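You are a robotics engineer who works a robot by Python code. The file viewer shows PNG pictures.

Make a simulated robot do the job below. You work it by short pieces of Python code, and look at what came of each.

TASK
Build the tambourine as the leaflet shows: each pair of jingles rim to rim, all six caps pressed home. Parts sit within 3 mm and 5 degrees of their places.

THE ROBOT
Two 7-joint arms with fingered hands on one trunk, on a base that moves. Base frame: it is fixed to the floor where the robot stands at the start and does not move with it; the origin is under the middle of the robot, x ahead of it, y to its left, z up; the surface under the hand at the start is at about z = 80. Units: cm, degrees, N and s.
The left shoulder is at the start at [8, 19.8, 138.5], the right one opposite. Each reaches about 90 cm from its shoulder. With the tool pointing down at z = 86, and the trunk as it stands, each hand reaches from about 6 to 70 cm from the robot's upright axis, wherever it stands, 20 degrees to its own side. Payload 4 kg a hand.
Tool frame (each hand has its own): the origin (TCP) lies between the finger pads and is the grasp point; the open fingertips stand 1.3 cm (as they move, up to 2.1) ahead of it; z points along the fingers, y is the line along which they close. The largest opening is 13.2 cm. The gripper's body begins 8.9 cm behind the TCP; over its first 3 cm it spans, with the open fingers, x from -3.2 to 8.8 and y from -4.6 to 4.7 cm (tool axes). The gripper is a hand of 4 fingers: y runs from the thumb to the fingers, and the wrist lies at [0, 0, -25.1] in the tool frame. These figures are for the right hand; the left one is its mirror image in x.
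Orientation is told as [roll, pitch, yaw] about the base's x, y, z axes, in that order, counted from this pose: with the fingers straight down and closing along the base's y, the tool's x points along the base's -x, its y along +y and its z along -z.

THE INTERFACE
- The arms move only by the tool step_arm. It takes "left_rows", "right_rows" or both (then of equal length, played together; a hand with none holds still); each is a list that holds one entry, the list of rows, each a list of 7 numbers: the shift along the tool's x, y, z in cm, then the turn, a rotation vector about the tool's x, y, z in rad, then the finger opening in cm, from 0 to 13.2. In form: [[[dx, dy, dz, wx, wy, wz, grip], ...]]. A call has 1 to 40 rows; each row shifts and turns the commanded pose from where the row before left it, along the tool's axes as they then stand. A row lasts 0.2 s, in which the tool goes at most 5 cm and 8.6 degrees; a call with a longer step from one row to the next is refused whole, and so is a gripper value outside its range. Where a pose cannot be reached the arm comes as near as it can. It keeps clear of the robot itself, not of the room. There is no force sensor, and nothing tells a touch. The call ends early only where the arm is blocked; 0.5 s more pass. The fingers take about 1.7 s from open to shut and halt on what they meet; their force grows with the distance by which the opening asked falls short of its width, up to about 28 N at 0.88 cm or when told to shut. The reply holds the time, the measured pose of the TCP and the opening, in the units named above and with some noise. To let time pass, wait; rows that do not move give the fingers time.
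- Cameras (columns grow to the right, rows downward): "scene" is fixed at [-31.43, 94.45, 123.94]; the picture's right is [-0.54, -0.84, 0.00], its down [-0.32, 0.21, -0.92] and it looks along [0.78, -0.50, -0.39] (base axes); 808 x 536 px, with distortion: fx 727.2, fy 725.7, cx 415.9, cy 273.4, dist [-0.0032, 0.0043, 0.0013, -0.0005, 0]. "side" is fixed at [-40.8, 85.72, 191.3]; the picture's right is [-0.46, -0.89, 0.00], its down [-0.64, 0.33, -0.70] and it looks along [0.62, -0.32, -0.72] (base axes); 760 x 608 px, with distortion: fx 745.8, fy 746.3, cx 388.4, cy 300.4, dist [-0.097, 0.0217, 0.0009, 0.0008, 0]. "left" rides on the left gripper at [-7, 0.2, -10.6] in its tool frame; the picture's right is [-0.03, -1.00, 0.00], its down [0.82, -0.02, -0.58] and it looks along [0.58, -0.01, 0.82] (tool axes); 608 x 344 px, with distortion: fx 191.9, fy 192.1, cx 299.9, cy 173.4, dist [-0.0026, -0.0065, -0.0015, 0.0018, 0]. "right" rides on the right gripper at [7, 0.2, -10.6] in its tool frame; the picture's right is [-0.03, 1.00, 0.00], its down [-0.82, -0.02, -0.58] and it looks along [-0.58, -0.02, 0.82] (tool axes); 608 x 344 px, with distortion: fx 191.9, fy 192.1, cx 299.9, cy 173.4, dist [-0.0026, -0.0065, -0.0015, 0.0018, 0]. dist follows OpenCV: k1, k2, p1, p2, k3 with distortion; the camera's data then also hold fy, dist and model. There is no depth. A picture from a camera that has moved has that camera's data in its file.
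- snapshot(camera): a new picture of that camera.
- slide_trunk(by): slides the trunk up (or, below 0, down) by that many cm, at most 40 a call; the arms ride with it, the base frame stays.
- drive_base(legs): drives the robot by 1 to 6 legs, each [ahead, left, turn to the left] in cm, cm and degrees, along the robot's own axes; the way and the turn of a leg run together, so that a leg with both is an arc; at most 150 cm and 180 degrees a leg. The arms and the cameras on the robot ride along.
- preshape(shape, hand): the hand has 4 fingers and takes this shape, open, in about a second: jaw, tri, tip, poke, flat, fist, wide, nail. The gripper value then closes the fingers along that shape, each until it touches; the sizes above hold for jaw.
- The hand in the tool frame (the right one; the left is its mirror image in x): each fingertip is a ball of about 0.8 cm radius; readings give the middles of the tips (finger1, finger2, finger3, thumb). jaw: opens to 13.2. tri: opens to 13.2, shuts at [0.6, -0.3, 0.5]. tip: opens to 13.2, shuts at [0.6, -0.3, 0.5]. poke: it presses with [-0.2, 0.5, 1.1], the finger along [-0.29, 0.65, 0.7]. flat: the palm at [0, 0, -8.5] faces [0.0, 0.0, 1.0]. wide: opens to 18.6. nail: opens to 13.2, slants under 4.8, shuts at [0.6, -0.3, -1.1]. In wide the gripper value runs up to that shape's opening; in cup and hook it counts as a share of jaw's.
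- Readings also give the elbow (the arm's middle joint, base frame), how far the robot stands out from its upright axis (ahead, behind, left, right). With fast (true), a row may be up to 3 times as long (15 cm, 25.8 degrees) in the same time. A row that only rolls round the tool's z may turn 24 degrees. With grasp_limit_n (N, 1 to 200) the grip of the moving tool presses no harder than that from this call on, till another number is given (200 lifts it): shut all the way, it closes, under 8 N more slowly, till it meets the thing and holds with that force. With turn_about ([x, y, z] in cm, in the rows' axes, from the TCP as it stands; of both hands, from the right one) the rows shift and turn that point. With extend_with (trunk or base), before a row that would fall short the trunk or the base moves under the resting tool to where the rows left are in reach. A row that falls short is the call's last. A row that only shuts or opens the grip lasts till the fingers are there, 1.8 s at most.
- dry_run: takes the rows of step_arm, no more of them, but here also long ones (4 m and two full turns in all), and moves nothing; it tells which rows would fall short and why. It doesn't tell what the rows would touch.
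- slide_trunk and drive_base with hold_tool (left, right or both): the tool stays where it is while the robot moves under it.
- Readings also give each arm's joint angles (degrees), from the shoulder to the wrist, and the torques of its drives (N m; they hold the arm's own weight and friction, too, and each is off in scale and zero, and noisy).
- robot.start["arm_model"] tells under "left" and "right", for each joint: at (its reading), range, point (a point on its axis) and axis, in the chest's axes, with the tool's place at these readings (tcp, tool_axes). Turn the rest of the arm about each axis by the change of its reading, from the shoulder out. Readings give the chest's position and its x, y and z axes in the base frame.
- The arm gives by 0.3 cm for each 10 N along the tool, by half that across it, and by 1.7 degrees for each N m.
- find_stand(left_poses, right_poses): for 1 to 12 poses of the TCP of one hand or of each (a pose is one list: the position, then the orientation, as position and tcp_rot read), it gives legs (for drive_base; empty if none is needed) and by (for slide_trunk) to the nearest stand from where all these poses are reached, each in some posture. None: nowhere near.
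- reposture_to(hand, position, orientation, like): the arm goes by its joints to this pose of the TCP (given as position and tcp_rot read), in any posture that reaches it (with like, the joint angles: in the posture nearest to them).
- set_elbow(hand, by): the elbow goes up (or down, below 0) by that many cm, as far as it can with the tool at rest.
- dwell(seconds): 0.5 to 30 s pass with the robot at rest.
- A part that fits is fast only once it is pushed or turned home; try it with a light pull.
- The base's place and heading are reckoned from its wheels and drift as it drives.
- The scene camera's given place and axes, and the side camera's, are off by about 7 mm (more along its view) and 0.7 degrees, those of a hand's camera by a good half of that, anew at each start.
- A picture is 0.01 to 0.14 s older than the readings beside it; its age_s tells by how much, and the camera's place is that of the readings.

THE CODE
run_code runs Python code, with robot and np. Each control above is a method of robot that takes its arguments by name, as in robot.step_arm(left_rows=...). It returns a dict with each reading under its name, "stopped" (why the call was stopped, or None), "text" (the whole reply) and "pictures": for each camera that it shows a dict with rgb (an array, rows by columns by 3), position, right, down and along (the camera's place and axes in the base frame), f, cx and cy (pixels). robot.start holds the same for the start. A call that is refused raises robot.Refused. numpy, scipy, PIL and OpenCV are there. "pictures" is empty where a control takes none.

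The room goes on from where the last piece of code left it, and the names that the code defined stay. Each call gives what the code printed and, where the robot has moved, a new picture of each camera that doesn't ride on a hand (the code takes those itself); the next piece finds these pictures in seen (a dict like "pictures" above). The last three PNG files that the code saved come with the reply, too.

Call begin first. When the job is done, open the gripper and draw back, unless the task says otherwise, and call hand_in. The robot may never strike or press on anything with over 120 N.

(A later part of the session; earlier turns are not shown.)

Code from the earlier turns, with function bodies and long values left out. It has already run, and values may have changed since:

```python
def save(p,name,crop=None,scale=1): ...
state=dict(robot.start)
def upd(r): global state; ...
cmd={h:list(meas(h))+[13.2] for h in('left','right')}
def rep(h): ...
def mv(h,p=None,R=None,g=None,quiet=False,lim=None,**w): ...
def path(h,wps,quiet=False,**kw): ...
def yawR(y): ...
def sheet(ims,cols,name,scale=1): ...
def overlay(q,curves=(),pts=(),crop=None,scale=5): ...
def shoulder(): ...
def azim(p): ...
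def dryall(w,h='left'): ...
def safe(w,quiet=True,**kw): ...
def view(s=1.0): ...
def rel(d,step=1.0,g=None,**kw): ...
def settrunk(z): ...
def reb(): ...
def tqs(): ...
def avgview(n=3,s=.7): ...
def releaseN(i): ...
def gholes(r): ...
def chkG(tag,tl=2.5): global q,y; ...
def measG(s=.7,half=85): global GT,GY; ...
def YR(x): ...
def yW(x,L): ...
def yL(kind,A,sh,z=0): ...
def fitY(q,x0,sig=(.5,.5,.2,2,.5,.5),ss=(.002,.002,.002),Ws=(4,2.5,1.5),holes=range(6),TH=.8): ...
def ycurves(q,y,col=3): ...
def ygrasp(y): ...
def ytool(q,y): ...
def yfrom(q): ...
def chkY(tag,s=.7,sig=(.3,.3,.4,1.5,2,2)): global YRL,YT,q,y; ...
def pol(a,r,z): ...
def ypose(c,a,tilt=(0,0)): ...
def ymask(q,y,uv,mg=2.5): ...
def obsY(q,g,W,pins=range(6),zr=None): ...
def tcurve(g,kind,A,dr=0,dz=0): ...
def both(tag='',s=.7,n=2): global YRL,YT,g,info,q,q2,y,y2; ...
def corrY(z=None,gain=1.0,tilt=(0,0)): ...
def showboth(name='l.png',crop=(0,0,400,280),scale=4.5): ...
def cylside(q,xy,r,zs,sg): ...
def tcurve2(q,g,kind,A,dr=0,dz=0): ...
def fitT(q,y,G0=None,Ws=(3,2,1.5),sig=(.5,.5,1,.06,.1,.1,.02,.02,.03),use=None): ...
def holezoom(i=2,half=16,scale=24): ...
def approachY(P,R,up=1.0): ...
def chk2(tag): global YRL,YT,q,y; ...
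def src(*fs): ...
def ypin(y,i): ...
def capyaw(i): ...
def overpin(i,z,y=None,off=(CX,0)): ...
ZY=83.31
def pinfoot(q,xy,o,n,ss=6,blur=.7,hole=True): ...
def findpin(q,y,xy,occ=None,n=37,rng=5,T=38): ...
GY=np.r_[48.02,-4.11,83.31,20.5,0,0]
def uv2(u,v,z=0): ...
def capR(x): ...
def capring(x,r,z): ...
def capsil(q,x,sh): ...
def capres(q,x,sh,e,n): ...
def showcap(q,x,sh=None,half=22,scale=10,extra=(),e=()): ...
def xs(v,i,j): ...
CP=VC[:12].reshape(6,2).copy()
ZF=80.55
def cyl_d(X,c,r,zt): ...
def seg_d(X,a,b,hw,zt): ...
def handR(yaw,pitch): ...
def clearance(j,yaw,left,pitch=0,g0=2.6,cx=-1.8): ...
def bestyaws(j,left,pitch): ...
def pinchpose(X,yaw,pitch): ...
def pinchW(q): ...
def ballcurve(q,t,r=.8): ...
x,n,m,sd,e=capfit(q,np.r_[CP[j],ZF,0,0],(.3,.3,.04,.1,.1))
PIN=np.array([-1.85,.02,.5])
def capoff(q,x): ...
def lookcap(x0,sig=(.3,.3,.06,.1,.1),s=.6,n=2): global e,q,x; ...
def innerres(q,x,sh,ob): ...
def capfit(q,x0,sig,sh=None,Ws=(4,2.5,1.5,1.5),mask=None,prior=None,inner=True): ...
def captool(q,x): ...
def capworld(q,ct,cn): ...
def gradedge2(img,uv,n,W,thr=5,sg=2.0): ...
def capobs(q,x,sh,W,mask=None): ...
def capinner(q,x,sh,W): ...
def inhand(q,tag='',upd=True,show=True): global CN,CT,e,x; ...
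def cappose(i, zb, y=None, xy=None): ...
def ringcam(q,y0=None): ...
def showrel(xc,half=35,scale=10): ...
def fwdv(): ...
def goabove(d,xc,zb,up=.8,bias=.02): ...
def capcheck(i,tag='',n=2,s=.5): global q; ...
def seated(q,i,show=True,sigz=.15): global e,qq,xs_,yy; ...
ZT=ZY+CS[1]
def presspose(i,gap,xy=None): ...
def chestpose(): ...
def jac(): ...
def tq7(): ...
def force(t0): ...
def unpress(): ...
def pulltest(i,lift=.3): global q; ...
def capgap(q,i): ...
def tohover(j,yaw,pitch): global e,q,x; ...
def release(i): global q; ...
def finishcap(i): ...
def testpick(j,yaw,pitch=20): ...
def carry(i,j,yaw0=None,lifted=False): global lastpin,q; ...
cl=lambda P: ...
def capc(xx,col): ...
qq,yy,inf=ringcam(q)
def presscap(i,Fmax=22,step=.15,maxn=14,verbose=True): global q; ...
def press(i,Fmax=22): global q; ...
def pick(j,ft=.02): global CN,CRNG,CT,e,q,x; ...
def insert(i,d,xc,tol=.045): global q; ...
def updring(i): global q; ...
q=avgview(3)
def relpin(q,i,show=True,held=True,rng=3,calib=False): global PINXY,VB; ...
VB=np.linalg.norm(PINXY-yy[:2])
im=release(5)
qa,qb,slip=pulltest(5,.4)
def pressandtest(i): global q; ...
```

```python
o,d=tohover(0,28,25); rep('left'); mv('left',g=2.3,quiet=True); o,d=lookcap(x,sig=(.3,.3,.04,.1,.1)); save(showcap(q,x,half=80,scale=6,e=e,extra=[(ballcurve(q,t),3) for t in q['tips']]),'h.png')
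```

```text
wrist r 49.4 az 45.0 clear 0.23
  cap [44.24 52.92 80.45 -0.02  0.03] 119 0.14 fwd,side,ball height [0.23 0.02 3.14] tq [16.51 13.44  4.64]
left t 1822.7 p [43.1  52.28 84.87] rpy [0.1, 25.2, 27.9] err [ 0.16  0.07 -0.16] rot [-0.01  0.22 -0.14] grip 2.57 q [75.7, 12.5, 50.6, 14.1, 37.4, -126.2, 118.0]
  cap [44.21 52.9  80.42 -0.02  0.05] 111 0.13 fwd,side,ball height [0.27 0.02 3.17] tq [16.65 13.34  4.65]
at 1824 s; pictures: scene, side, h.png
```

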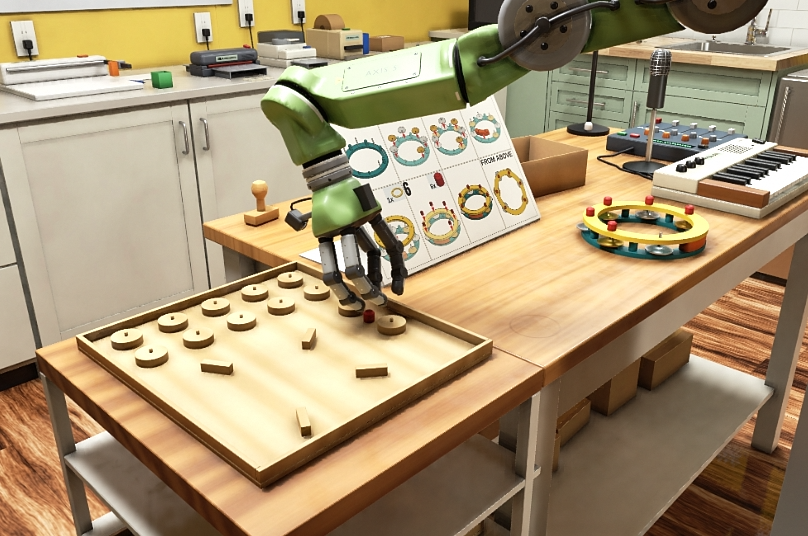

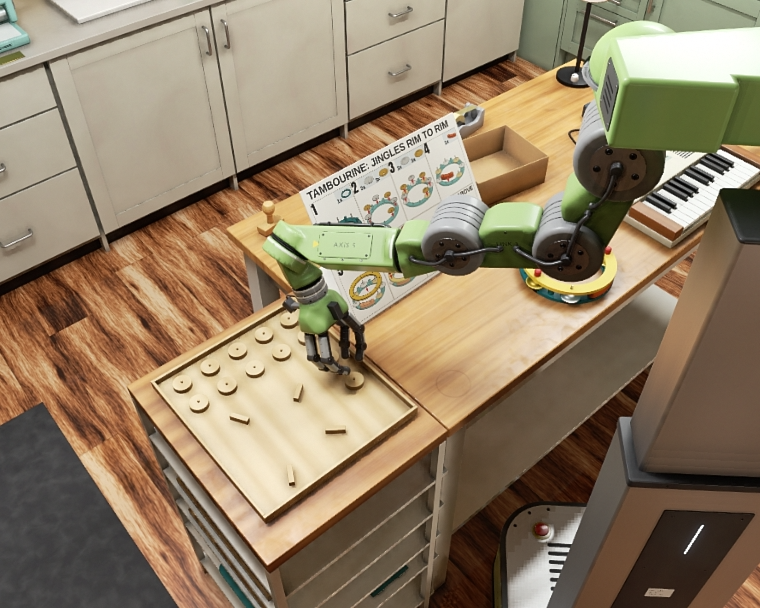

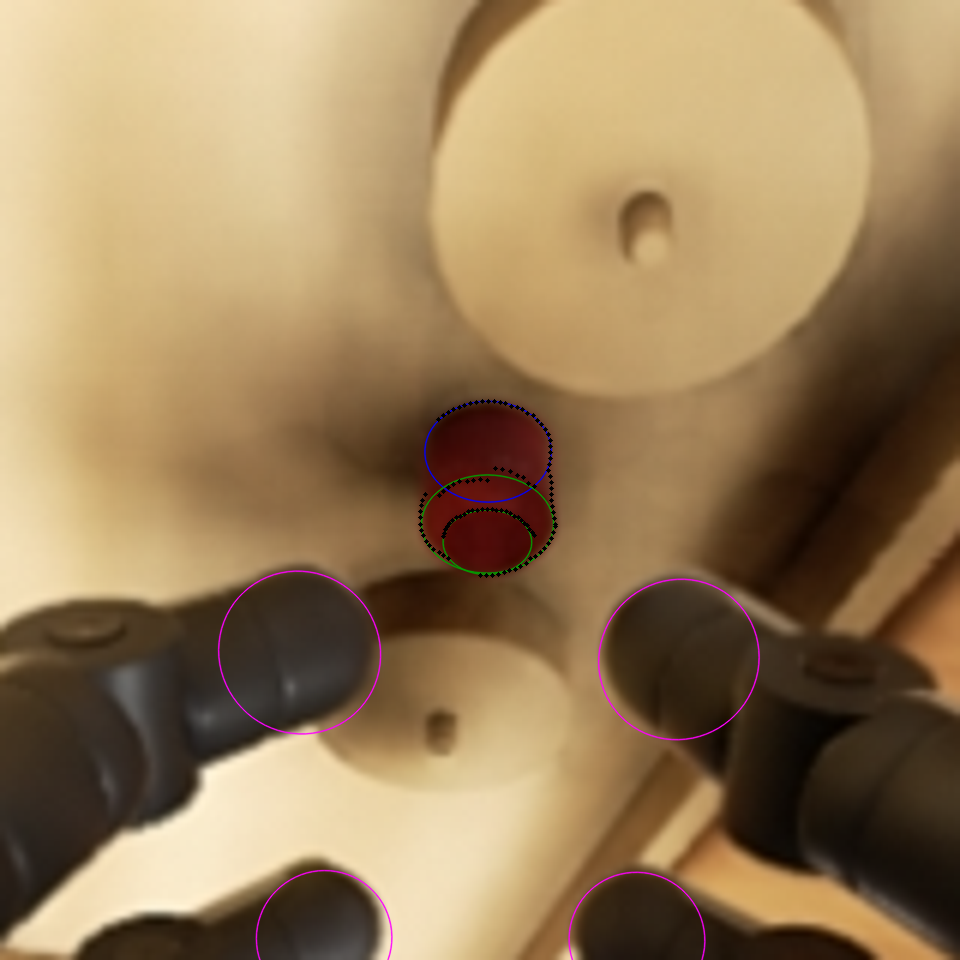

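```python
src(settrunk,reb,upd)
hover=cmd['left'][0].copy(); Rh=cmd['left'][1].copy(); rel([0,0,5],1.2); print(state['chest position'])
upd(robot.slide_trunk(by=-4)); reb(); print(state['chest position'],cmd['left'][0]); safe([dict(p=hover,R=Rh,step=.6)]); rep('left')
o,d=lookcap(np.r_[CP[0],ZF,0,0],sig=(.3,.3,.015,.1,.1))
```

```text
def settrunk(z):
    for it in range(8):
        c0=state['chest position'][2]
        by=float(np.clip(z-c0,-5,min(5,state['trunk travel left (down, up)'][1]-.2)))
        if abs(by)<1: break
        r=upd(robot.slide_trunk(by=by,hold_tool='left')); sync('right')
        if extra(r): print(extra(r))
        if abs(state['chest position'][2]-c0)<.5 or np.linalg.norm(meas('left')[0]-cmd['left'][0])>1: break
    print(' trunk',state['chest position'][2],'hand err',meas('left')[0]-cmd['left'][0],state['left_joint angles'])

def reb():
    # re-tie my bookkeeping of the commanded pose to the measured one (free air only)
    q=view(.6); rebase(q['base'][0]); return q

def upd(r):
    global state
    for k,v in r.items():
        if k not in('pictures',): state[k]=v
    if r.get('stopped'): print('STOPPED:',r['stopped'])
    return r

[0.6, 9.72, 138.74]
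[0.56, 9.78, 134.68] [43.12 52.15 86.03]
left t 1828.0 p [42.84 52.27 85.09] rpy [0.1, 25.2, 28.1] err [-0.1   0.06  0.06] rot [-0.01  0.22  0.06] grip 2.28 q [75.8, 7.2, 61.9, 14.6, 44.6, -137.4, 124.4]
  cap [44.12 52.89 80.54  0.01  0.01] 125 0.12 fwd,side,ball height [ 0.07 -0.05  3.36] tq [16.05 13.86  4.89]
at 1829 s; pictures: scene, side
```

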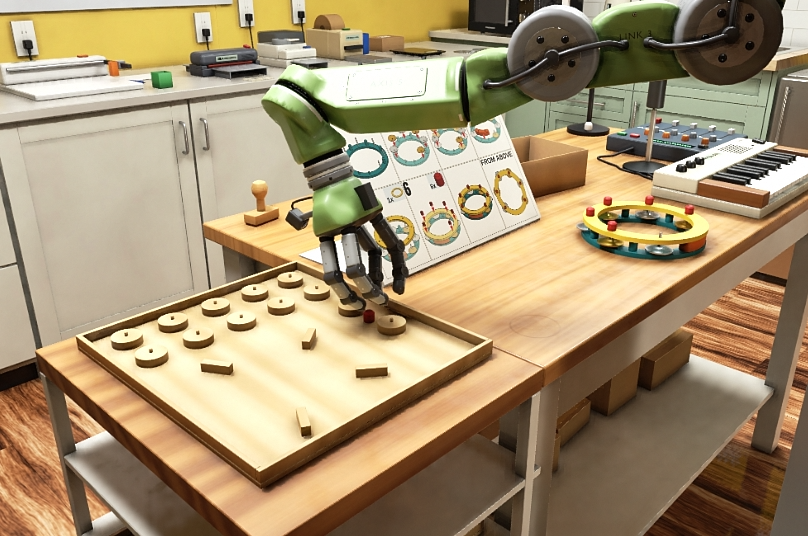

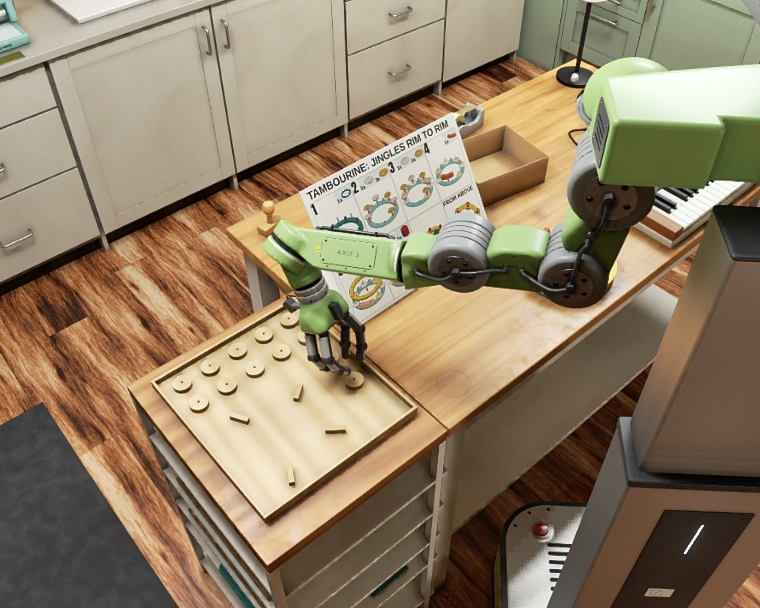

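```python
def lk(n=2): return lookcap(np.r_[x[:2],80.54,0,0],sig=(.3,.3,.012,.1,.1),n=n,s=.5)
ft=.02; o,d=capoff(q,x); tgt=cmd['left'][0]+np.r_[d[:2],0]-ft*fwdv()+[0,0,1.9-o[2]]
path('left',[dict(p=tgt+[0,0,.8],step=.4),dict(p=tgt,step=.3)],quiet=True); o,d=lk(); T0=tqs()
tgt=cmd['left'][0]+.7*(np.r_[d[:2],0]-ft*fwdv())+[0,0,1.35-o[2]]; path('left',[dict(p=tgt+[0,0,.9],step=.4),dict(p=tgt,step=.3)],quiet=True); o,d=lk()
for k in range(8):
    if (tqs()-T0)[1:].sum()<-.6 or o[2]<1.0: break
    rel([0,0,-.06],.1); o,d=lk(1)
save(showcap(q,x,half=60,scale=8,e=e,extra=[(ballcurve(q,t),3) for t in q['tips']]),'h.png')
```

```text
cap [44.21 52.93 80.54  0.01 -0.  ] 71 0.11 fwd,side,ball height [-0.06  0.02  1.76] tq [16.05 13.71  4.77]
  cap [44.36 52.9  80.54  0.02  0.01] 63 0.08 fwd,side,ball height [-0.    0.04  1.33] tq [15.74 13.7   4.9 ]
  cap [44.38 52.91 80.54  0.02 -0.  ] 65 0.05 fwd,side,ball height [-0.03  0.04  1.33] tq [16.35 13.6   4.8 ]
  cap [44.31 52.96 80.54  0.01 -0.01] 72 0.11 fwd,side,ball height [-0.04  0.04  1.26] tq [16.14 13.63  4.85]
  cap [44.23 52.84 80.54  0.02  0.01] 68 0.12 fwd,side,ball height [0.07 0.   1.27] tq [16.39 13.57  4.78]
  cap [44.27 52.87 80.54  0.01  0.01] 63 0.1 fwd,side,ball height [-0.01  0.02  1.13] tq [16.16 13.64  4.79]
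  cap [44.28 52.87 80.54  0.01  0.01] 63 0.1 fwd,side,ball height [-0.02  0.01  1.13] tq [16.24 13.56  4.83]
  cap [44.3  52.89 80.54  0.01 -0.  ] 69 0.1 fwd,side,ball height [-0.   -0.01  1.05] tq [15.57 13.14  4.6 ]
at 1838 s; pictures: scene, side, h.png
```

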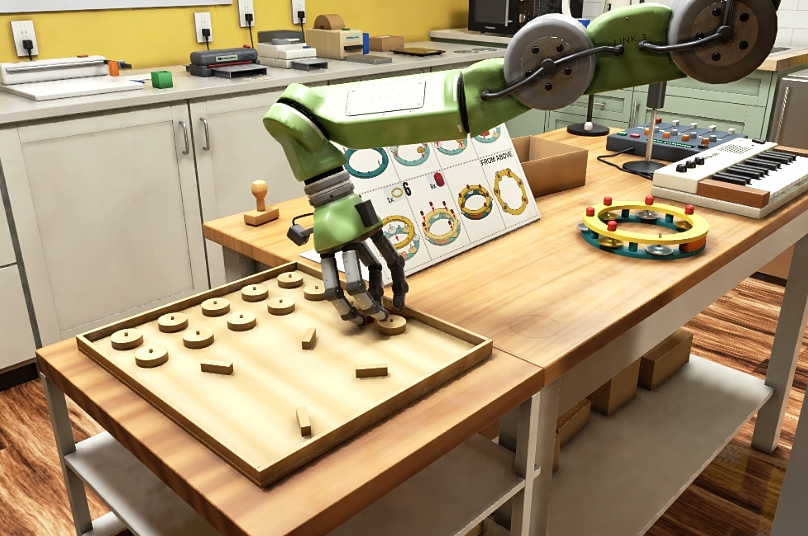

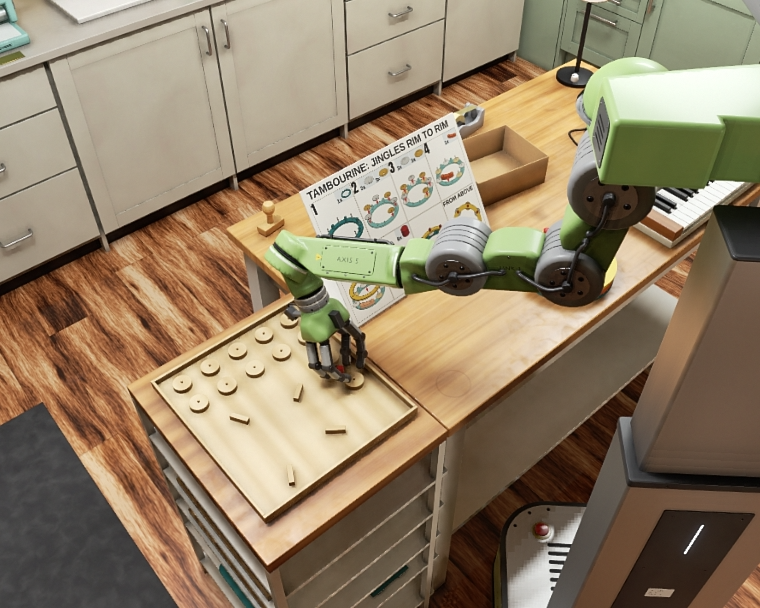

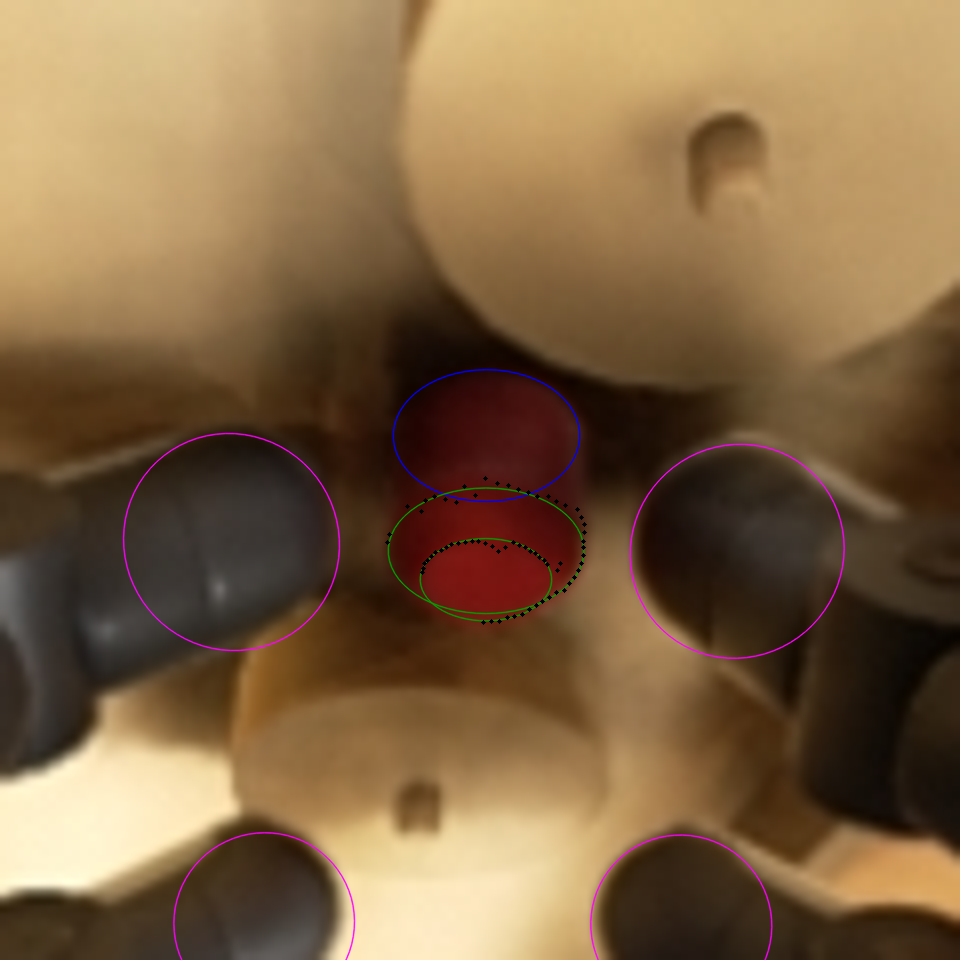

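```python
xst=x.copy(); CT,CN=captool(q,x); CRNG=np.linalg.norm(x[:3]+[0,0,1.05]-q['position']); print(CT,CRNG)
mv('left',g=0,lim=6,quiet=True); q=avgview(2); hs=[showcap(q,capworld(q,CT,CN),half=35,scale=7)]; print(q['tips'])
CT[1]=np.mean([q['tips'][0,1],q['tips'][3,1]]); CRNG=11.8
rel([0,0,.4],.2); q=avgview(2,1.0); hs.append(showcap(q,capworld(q,CT,CN),half=35,scale=7)); print(q['tips'])
if q['tips'][0,1]-q['tips'][3,1]>2.3:
    rel([0,0,2.5],.6); q=avgview(2); inhand(q,'up'); inhand(q,'up'); hs.append(showcap(q,x,half=35,scale=7,e=e)); print(capoff(q,x)[0])
sheet(hs,3,'h.png')
```

```text
[-2.3   0.01  1.45] 11.763829807343807
[[-1.69  1.37  0.51]
 [ 1.82  0.6   0.56]
 [ 1.81 -0.67  0.45]
 [-1.78 -1.3   0.44]]
[[-1.69  1.37  0.51]
 [ 1.82  0.6   0.56]
 [ 1.83 -0.65  0.43]
 [-1.78 -1.3   0.44]]
up CT [-2.25  0.08  1.47] pitch 24.9 roll 0.6 bias -0.10 55 grip 0.83
up CT [-2.25  0.08  1.47] pitch 25.0 roll 0.7 bias -0.10 55 grip 0.83
[0.05 0.06 1.05]
at 1843 s; pictures: scene, side, h.png
```

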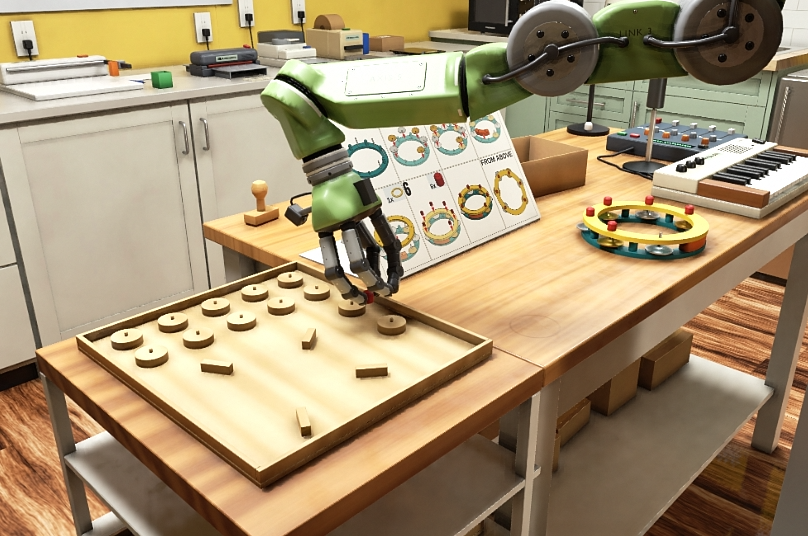

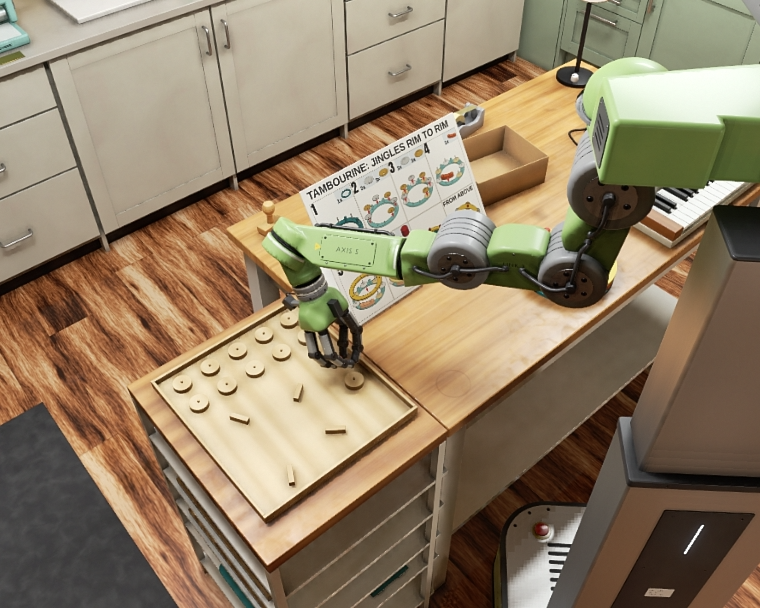

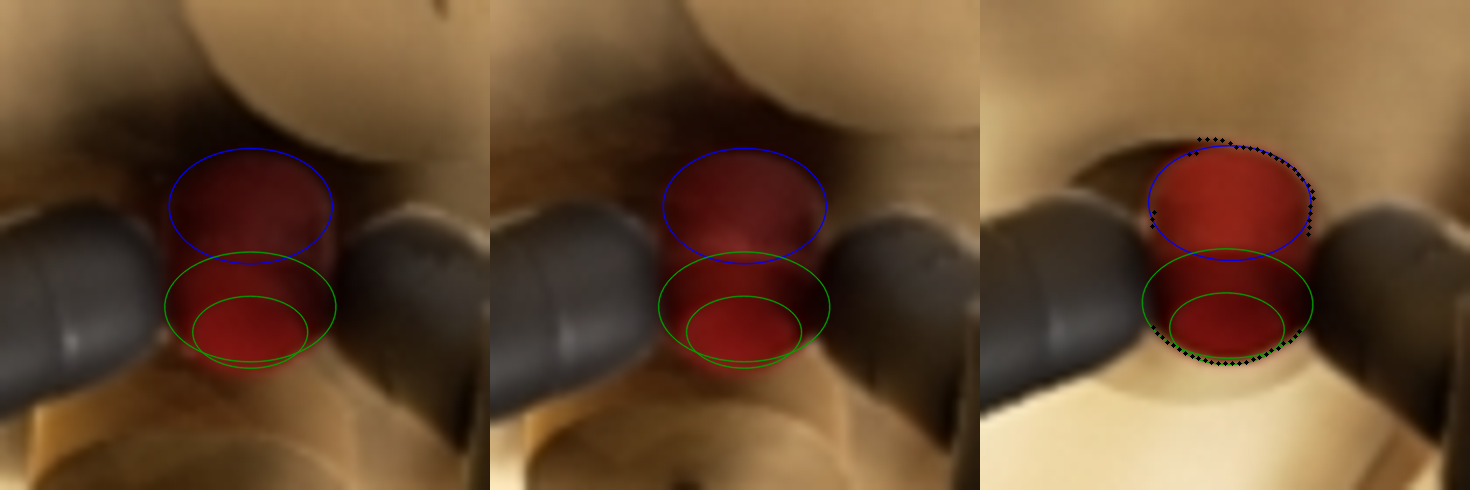

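```python
upd(robot.slide_trunk(by=4)); reb(); print(state['chest position'],cmd['left'][0],cmd['left'][2]); CRNG=11.79
i=0; d,xc=carry(i,0,lifted=True)
```

```text
[0.62, 9.76, 137.99] [43.03 52.2  89.6 ] 0
up CT [-2.24 -0.01  1.46] pitch 24.4 roll 0.3 bias -0.08 65 grip 0.87
left t 1847.1 p [47.56 54.79 95.78] rpy [-0.1, 0.2, 27.9] err [-0.15  0.1   0.18] rot [-0.18  0.13 -0.1 ] grip 0.87 q [77.9, -12.3, 80.7, 32.5, 44.6, -126.0, 115.4]
there CT [-2.28  0.04  1.48] pitch 24.7 roll 1.3 bias -0.14 66 grip 0.74
over CT [-2.29  0.05  1.46] pitch 26.0 roll 1.0 bias -0.16 56 grip 0.74
  pin-cap fwd 0.009 side 0.227  bottom z 85.81 tilt [-0.4 -1.3] ring [48.39 -3.63] 21.81 dz 0.08 res {0: '-0.00,0.00', 1: '0.07,0.03'} v 0.00,0.02 tq [10.07 13.59  4.88]
left t 1857.1 p [39.31  1.89 88.3 ] rpy [1.6, 24.6, -33.0] err [-0.13 -0.02  0.41] rot [ 0.05 -0.12 -0.41] grip 0.74 q [-10.7, -21.3, 82.4, 23.5, 56.5, -140.5, 152.9]
at 1857 s; pictures: scene, side, h.png
```

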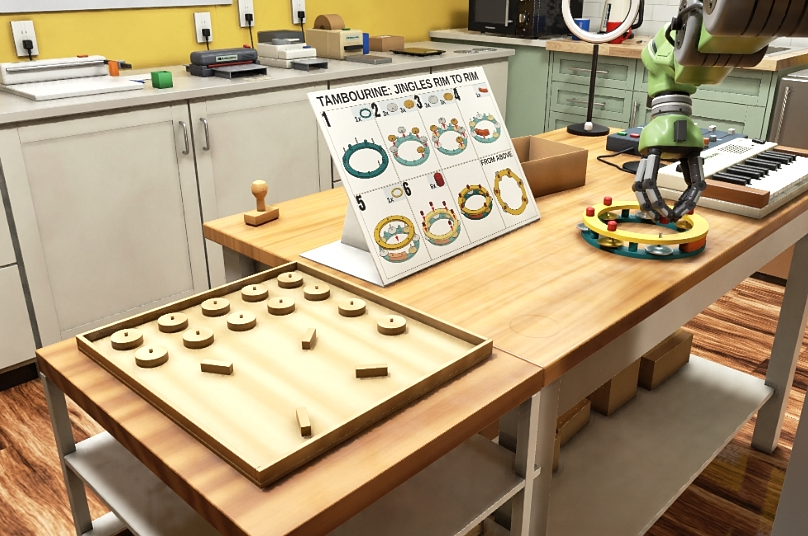

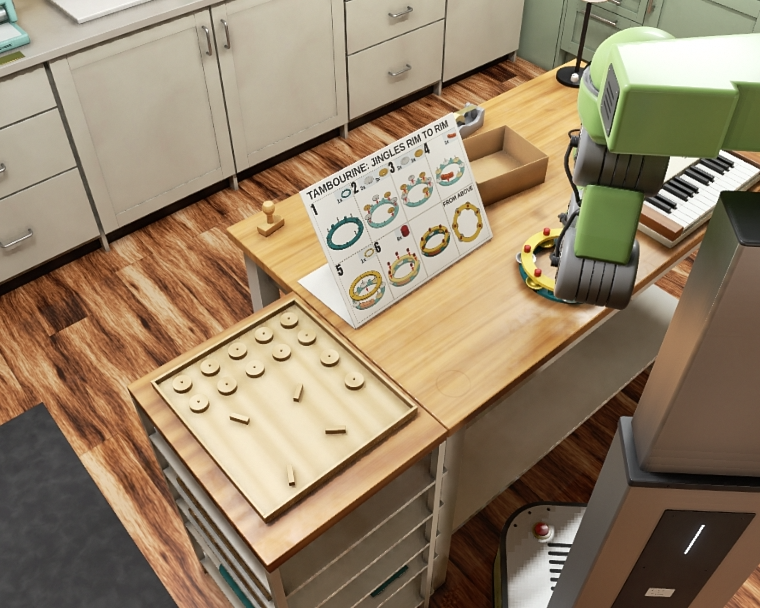

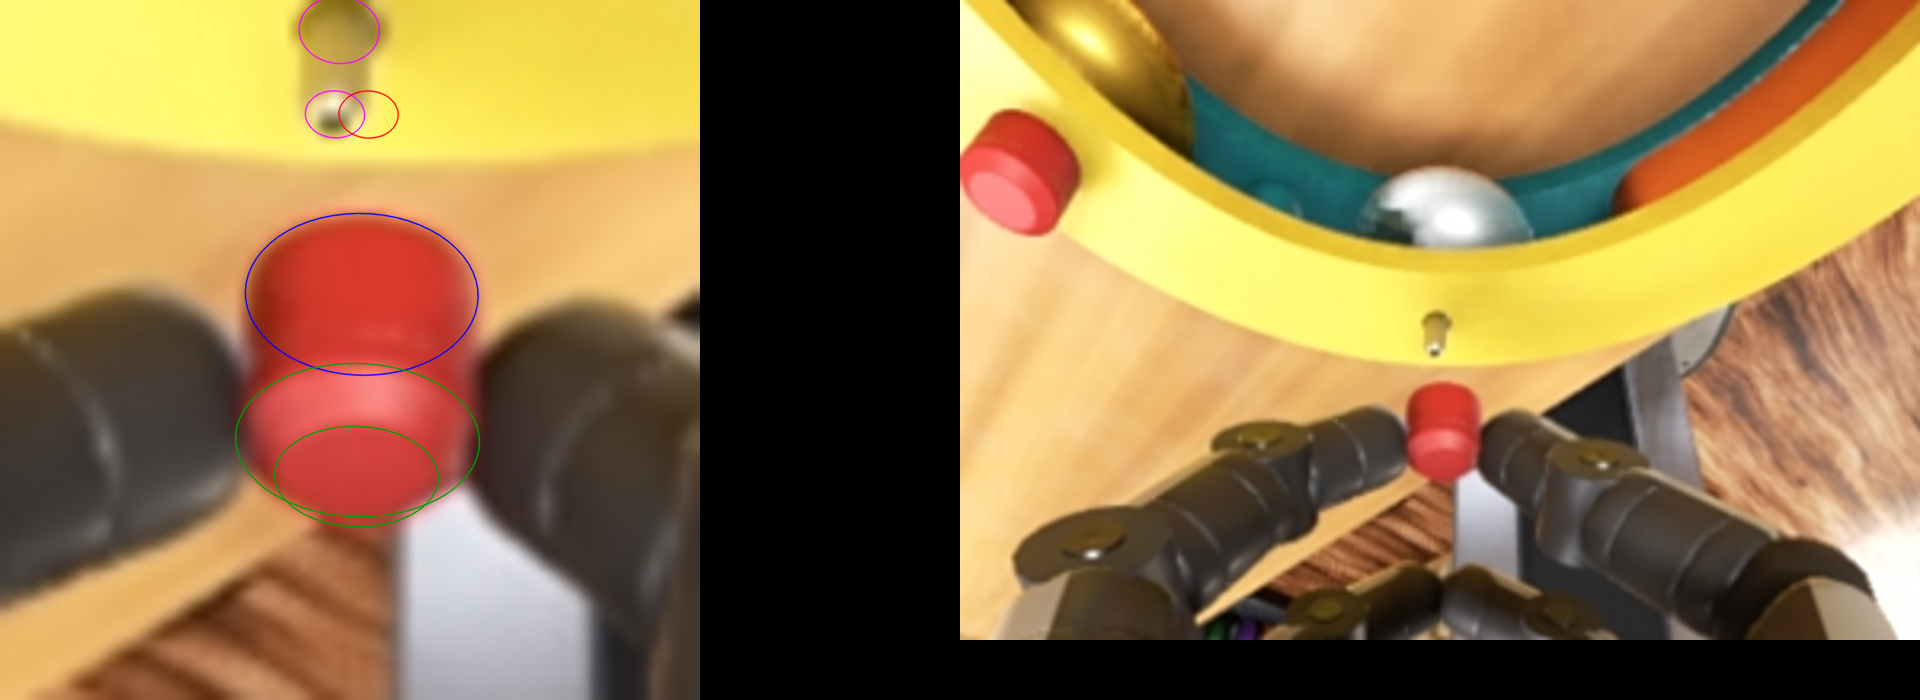

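```python
print(VB); VB-=.015; ok,d,xc=insert(i,d,xc)
```

```text
9.16069903504793
a CT [-2.3   0.05  1.46] pitch 26.1 roll 0.9 bias -0.14 67 grip 0.74
  pin-cap fwd -0.048 side 0.033  bottom z 84.37 tilt [-0.3 -1.5] ring [48.47 -3.54] 21.64 dz -0.06 res {1: '0.07,0.03'} v 0.01,0.01 tq [10.24 13.42  4.89]
     with the sighted radius: fwd -0.065
b CT [-2.29 -0.02  1.46] pitch 25.9 roll 0.5 bias -0.18 68 grip 0.77
  pin-cap fwd -0.040 side 0.025  bottom z 84.47 tilt [ 0.1 -1.5] ring [48.42 -3.56] 21.59 dz 0.06 res {1: '0.07,0.03'} v 0.00,0.00 tq [10.49 13.45  4.84]
     with the sighted radius: fwd -0.054
d0 CT [-2.29 -0.02  1.47] pitch 25.8 roll -0.0 bias -0.09 66 grip 0.78
  pin-cap fwd -0.042 side 0.018  bottom z 84.07 tilt [ 0.7 -1.7] ring [48.45 -3.63] 21.63 dz -0.02 res {1: '0.07,0.03'} v 0.00,0.01 tq [10.28 13.32  4.91]
     with the sighted radius: fwd -0.059
d1 CT [-2.32 -0.02  1.46] pitch 27.3 roll -0.8 bias -0.08 67 grip 0.78
  pin-cap fwd -0.005 side -0.028  bottom z 83.93 tilt [ 0.4 -3.3] ring [48.41 -3.63] 21.62 dz 0.06 res {1: '0.07,0.03'} v 0.00,0.00 tq [10.15 13.35  4.76]
     with the sighted radius: fwd -0.018
d2 CT [-2.3  -0.02  1.46] pitch 26.3 roll -1.6 bias -0.12 63 grip 0.78
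  pin-cap fwd -0.029 side -0.015  bottom z 83.73 tilt [ 1.7 -3. ] ring [48.45 -3.64] 21.66 dz 0.02 res {1: '0.07,0.03'} v 0.00,0.01 tq [10.22 13.36  4.86]
     with the sighted radius: fwd -0.046
d3 CT [-2.33 -0.03  1.45] pitch 28.3 roll 0.8 bias -0.05 65 grip 0.75
  pin-cap fwd 0.015 side -0.022  bottom z 83.59 tilt [-1.5 -3.3] ring [48.36 -3.6 ] 21.65 dz 0.03 res {1: '0.07,0.03'} v 0.01,0.01 tq [10.16 13.23  4.81]
     with the sighted radius: fwd -0.004
d4 CT [-2.33 -0.04  1.45] pitch 27.7 roll 1.0 bias -0.06 59 grip 0.63
  pin-cap fwd 0.003 side -0.040  bottom z 83.44 tilt [-1.2 -2.8] ring [48.46 -3.58] 21.66 dz -0.00 res {1: '0.07,0.03'} v 0.00,0.00 tq [10.42 13.32  4.85]
     with the sighted radius: fwd -0.011
inserted True
at 1866 s; pictures: scene, side, h.png
```

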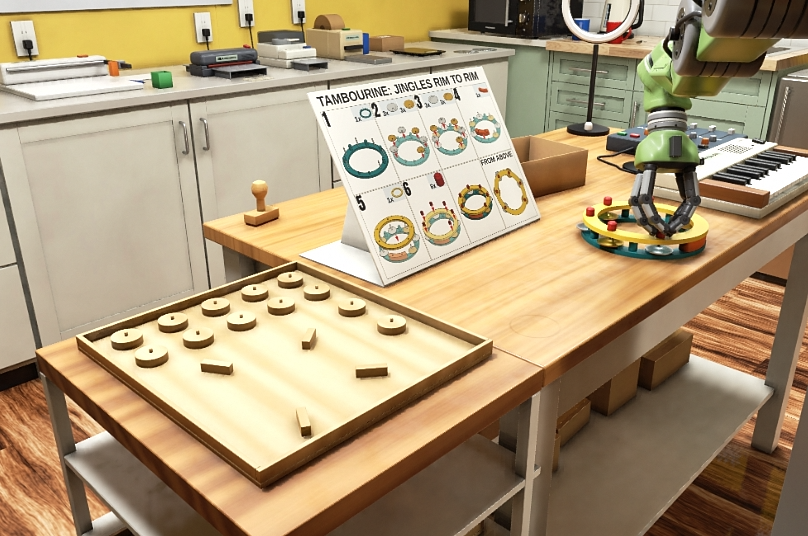

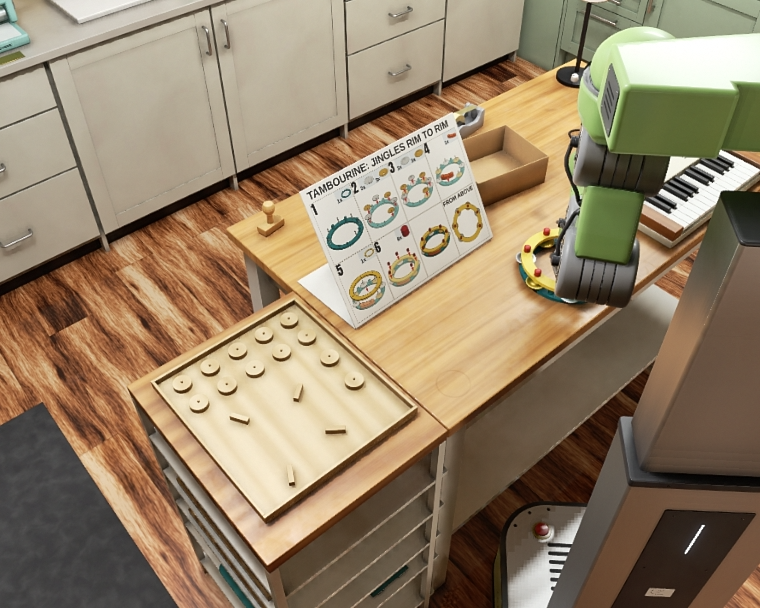

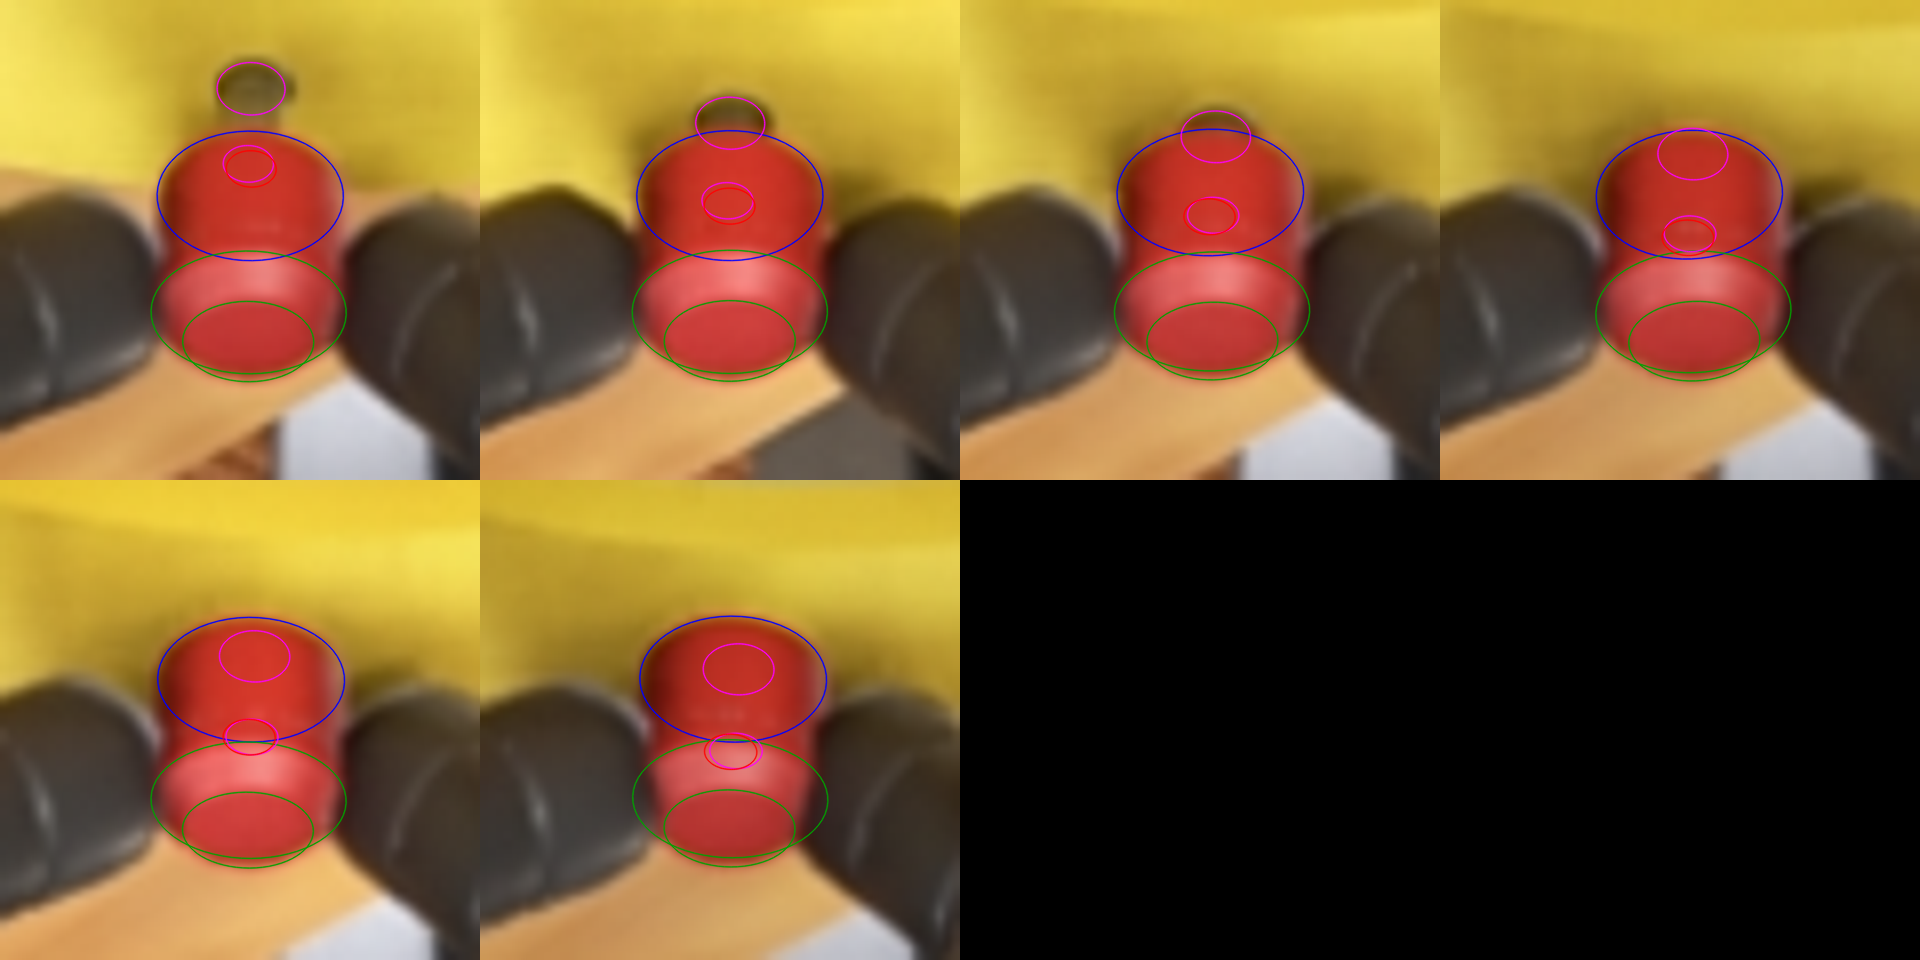

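```python
GY[:2]=yy[:2]; GY[3]=21.7; im=release(0); save(im,'h.png'); rel([0,0,.5],.5); reb()
P,R=presspose(0,1.4); print(P,np.linalg.norm(P[:2]-shoulder()),azim(P)); print(dryall([dict(p=cmd['left'][0]+[0,0,1.5]),dict(p=P+[0,0,1],R=R),dict(p=P-[0,0,3.5])])); print(state['chest position'],state['left_joint angles'],[ (k,state[k]) for k in state if 'elbow' in k])
```

```text
cap 0 bottom [40.8   1.5  83.36] tilt [0.2 0.1] n 127 a 21.33 ring [48.44 -3.59] dz 0.06
[39.24  2.45 87.54] 29.553256656359306 -42.45300263428781
every row is in reach
left fingertips at the last pose, as now bent (base frame): [[42.0, 3.4, 83.6], [39.0, 5.4, 83.6], [36.6, 1.7, 83.6], [39.5, -0.4, 83.6]]
[0.55, 9.62, 138.14] [-10.4, -21.4, 82.3, 23.0, 55.3, -139.1, 151.6] [('left_elbow', [25.07, 15.7, 117.68]), ('right_elbow', [1.27, -20.09, 120.3])]
at 1871 s; pictures: scene, side, h.png
```

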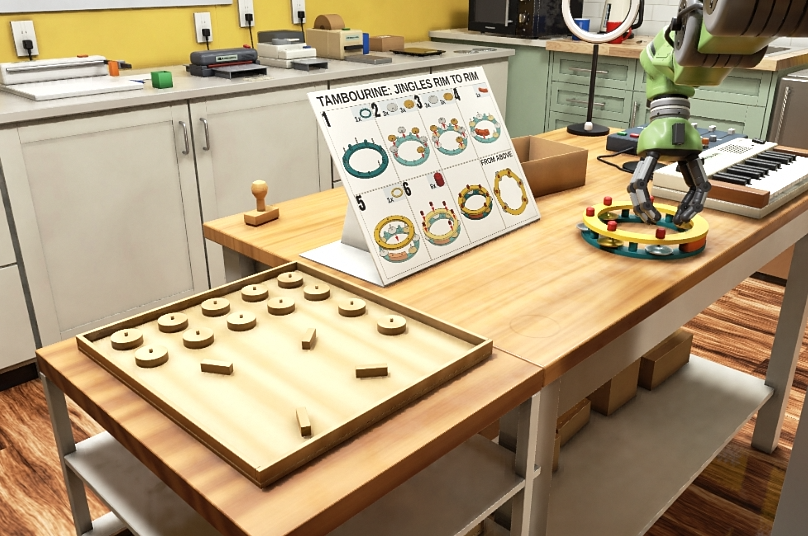

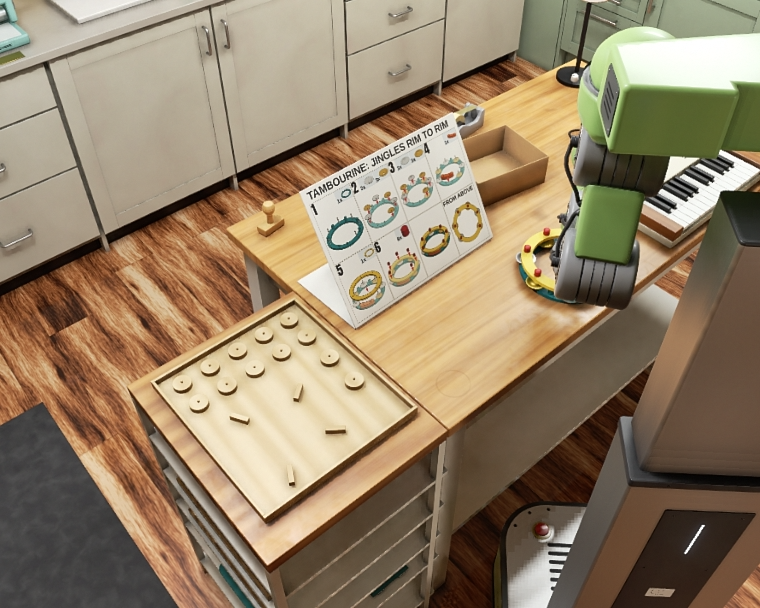

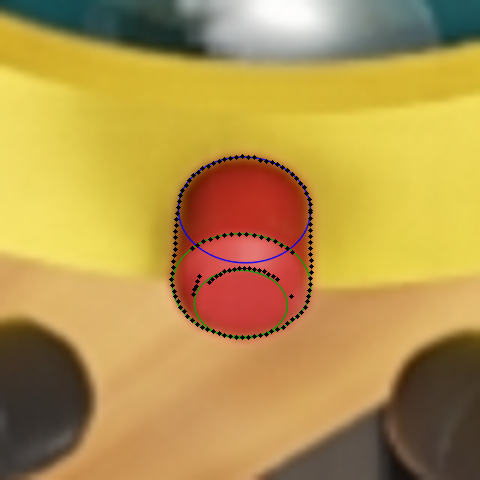

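```python
def press0(i=0,Fmax=22):
    global q
    yw=capyaw(i)-180; R=yawR(yw); P=np.r_[ypin(GY,i)[:2],ZT+.92+1.4]-R@PIN; c=np.r_[GY[:2]+(ypin(GY,i)[:2]-GY[:2])*.45,91]
    safe([dict(p=cmd['left'][0]+[0,0,2],step=1),dict(p=c,R=yawR(capyaw(i)),step=1.5,ang=5),dict(p=c,R=yawR(capyaw(i)-90),ang=7),dict(p=c,R=R,ang=7),dict(p=P+[0,0,1.5],step=1.2)])
    mv('left',g=0,lim=200,quiet=True); path('left',[dict(p=P,step=.4)],quiet=True); q=avgview(2); seated(q,i); return showcap(qq,xs_,half=60,scale=6,e=e,extra=ycurves(qq,yy)[:2])
im=press0(); save(im,'h.png'); rep('left')
```

```text
cap 0 bottom [40.76  1.39 83.51] tilt [-0.   0.7] n 90 a 22.15 ring [48.42 -3.55] dz 0.03
left t 1882.7 p [42.48  0.44 87.58] rpy [0.0, -0.2, 147.0] err [ 0.12 -0.01  0.04] rot [0.11 0.17 0.3 ] grip 0.0 q [-10.4, -30.1, 58.0, 74.3, 46.0, -128.3, -35.8]
at 1883 s; pictures: scene, side, h.png
```

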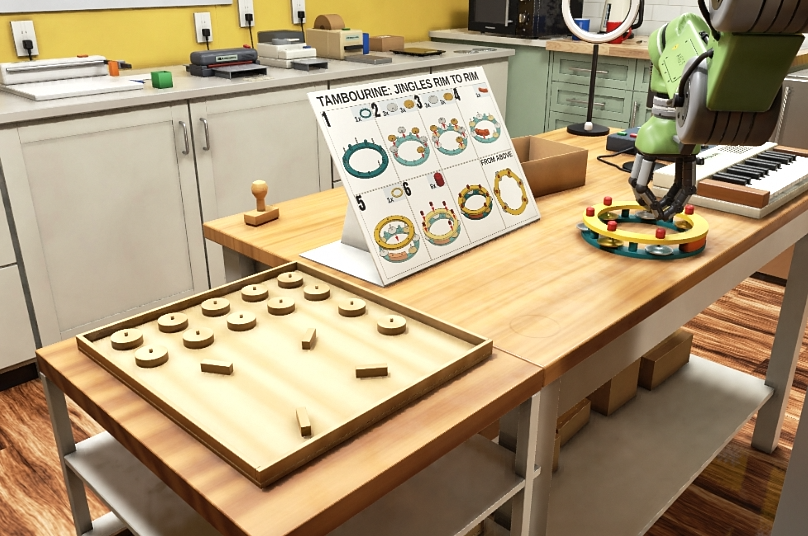

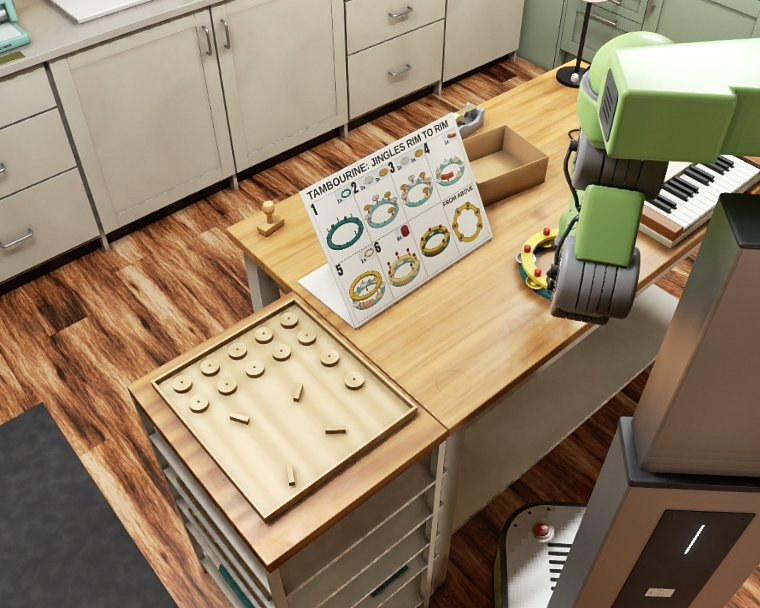

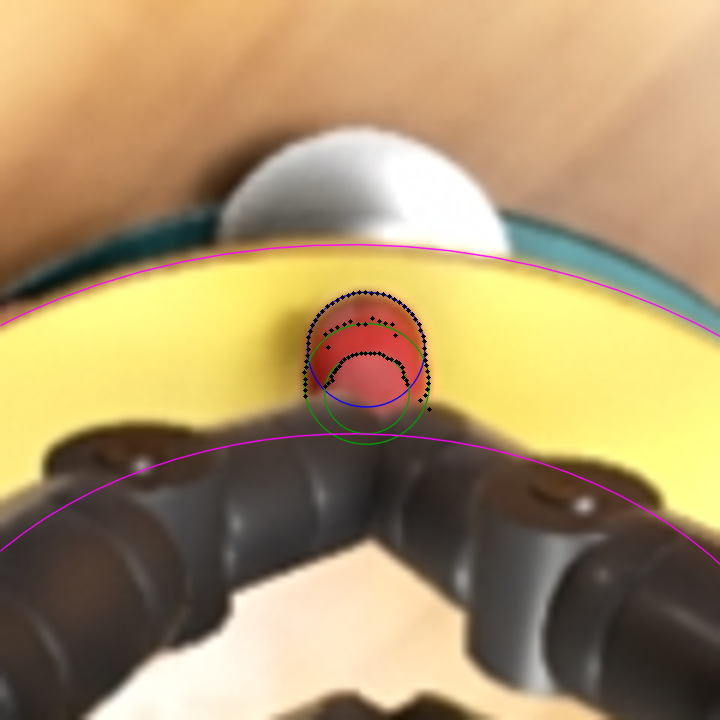

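```python
ty=np.mean([q['tips'][0,1],q['tips'][3,1]]); xx=capfit(q,np.r_[xs_[:2],ZY+.02,0,0],(.4,.4,.01,.5,.5))[0]; mid=pinchW(q)+q['base'][1][:,1]*(ty-PIN[1]); print(xx,mid,ty)
tgt=cmd['left'][0]+np.r_[xx[:2],ZT+.92+.25]-mid; path('left',[dict(p=tgt+[0,0,.7],step=.4),dict(p=tgt,step=.3)],quiet=True); q=view(.5); t0=tq7(); z0=cmd['left'][0][2]
print('off',pinchW(q)+q['base'][1][:,1]*(ty-PIN[1])-np.r_[xx[:2],ZT+.92])
for k in range(9):
    rel([0,0,-.25],.25); q=view(.5); F=force(t0); sh=np.mean([q['tips'][0,1],q['tips'][3,1]])-ty
    print('   down %.2f'%(z0-cmd['left'][0][2]),'lag',(q['base'][0]-cmd['left'][0]).round(2),'F',F.round(1),'tip shift %.2f'%sh)
    if F[2]>22 or np.linalg.norm(F[:2])>10 or abs(sh)>.35: break
im=overlay(q,[],crop=(260,90,340,170),scale=6); unpress()
c=np.r_[GY[:2]+(ypin(GY,0)[:2]-GY[:2])*.45,91]
safe([dict(p=cmd['left'][0]+[0,0,1],step=1),dict(p=c,step=1.5,g=3.0),dict(p=c,R=yawR(capyaw(0)-90),ang=7),dict(p=c,R=yawR(capyaw(0)),ang=7)])
qa,qb,slip=pulltest(0,.4); print('gap before/during pull',capgap(qa,0),capgap(qb,0))
sheet([im]+[overlay(a,[],crop=(260,90,340,170),scale=6) for a in(qa,qb)],3,'h.png')
```

```text
[40.81  1.36 83.33 -0.15  0.72] [40.94  1.54 87.07] 0.024999999999999994
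off [-0.22 -0.01  0.38]
   down 0.25 lag [-0.01  0.01  0.19] F [ 0.6 -0.4 -0.4] tip shift 0.08
   down 0.50 lag [0.14 0.04 0.33] F [-1.5  0.5  6. ] tip shift 0.08
   down 0.75 lag [0.17 0.07 0.5 ] F [ 0.6 -0.6  7.7] tip shift 0.14
   down 1.00 lag [0.2  0.09 0.81] F [ 0.8  0.4 12.8] tip shift 0.22
   down 1.25 lag [0.22 0.09 0.94] F [ 1.7  1.4 17.9] tip shift 0.31
   down 1.50 lag [0.23 0.06 1.19] F [ 2.6  3.  23.1] tip shift 0.29
  cap 0 bottom [40.82  1.4  83.42] tilt [-0.7  0.4] n 130 a 21.59 ring [48.47 -3.65] dz -0.08
  hand rose 0.30; ring at the pin fell back from the hand by 0.06; ring tilt [-0.02 -0.1 ] [0.22 0.51] F [ 0.4 -1.  -1.7]
gap before/during pull 0.121 0.134
at 1914 s; pictures: scene, side, h.png
```

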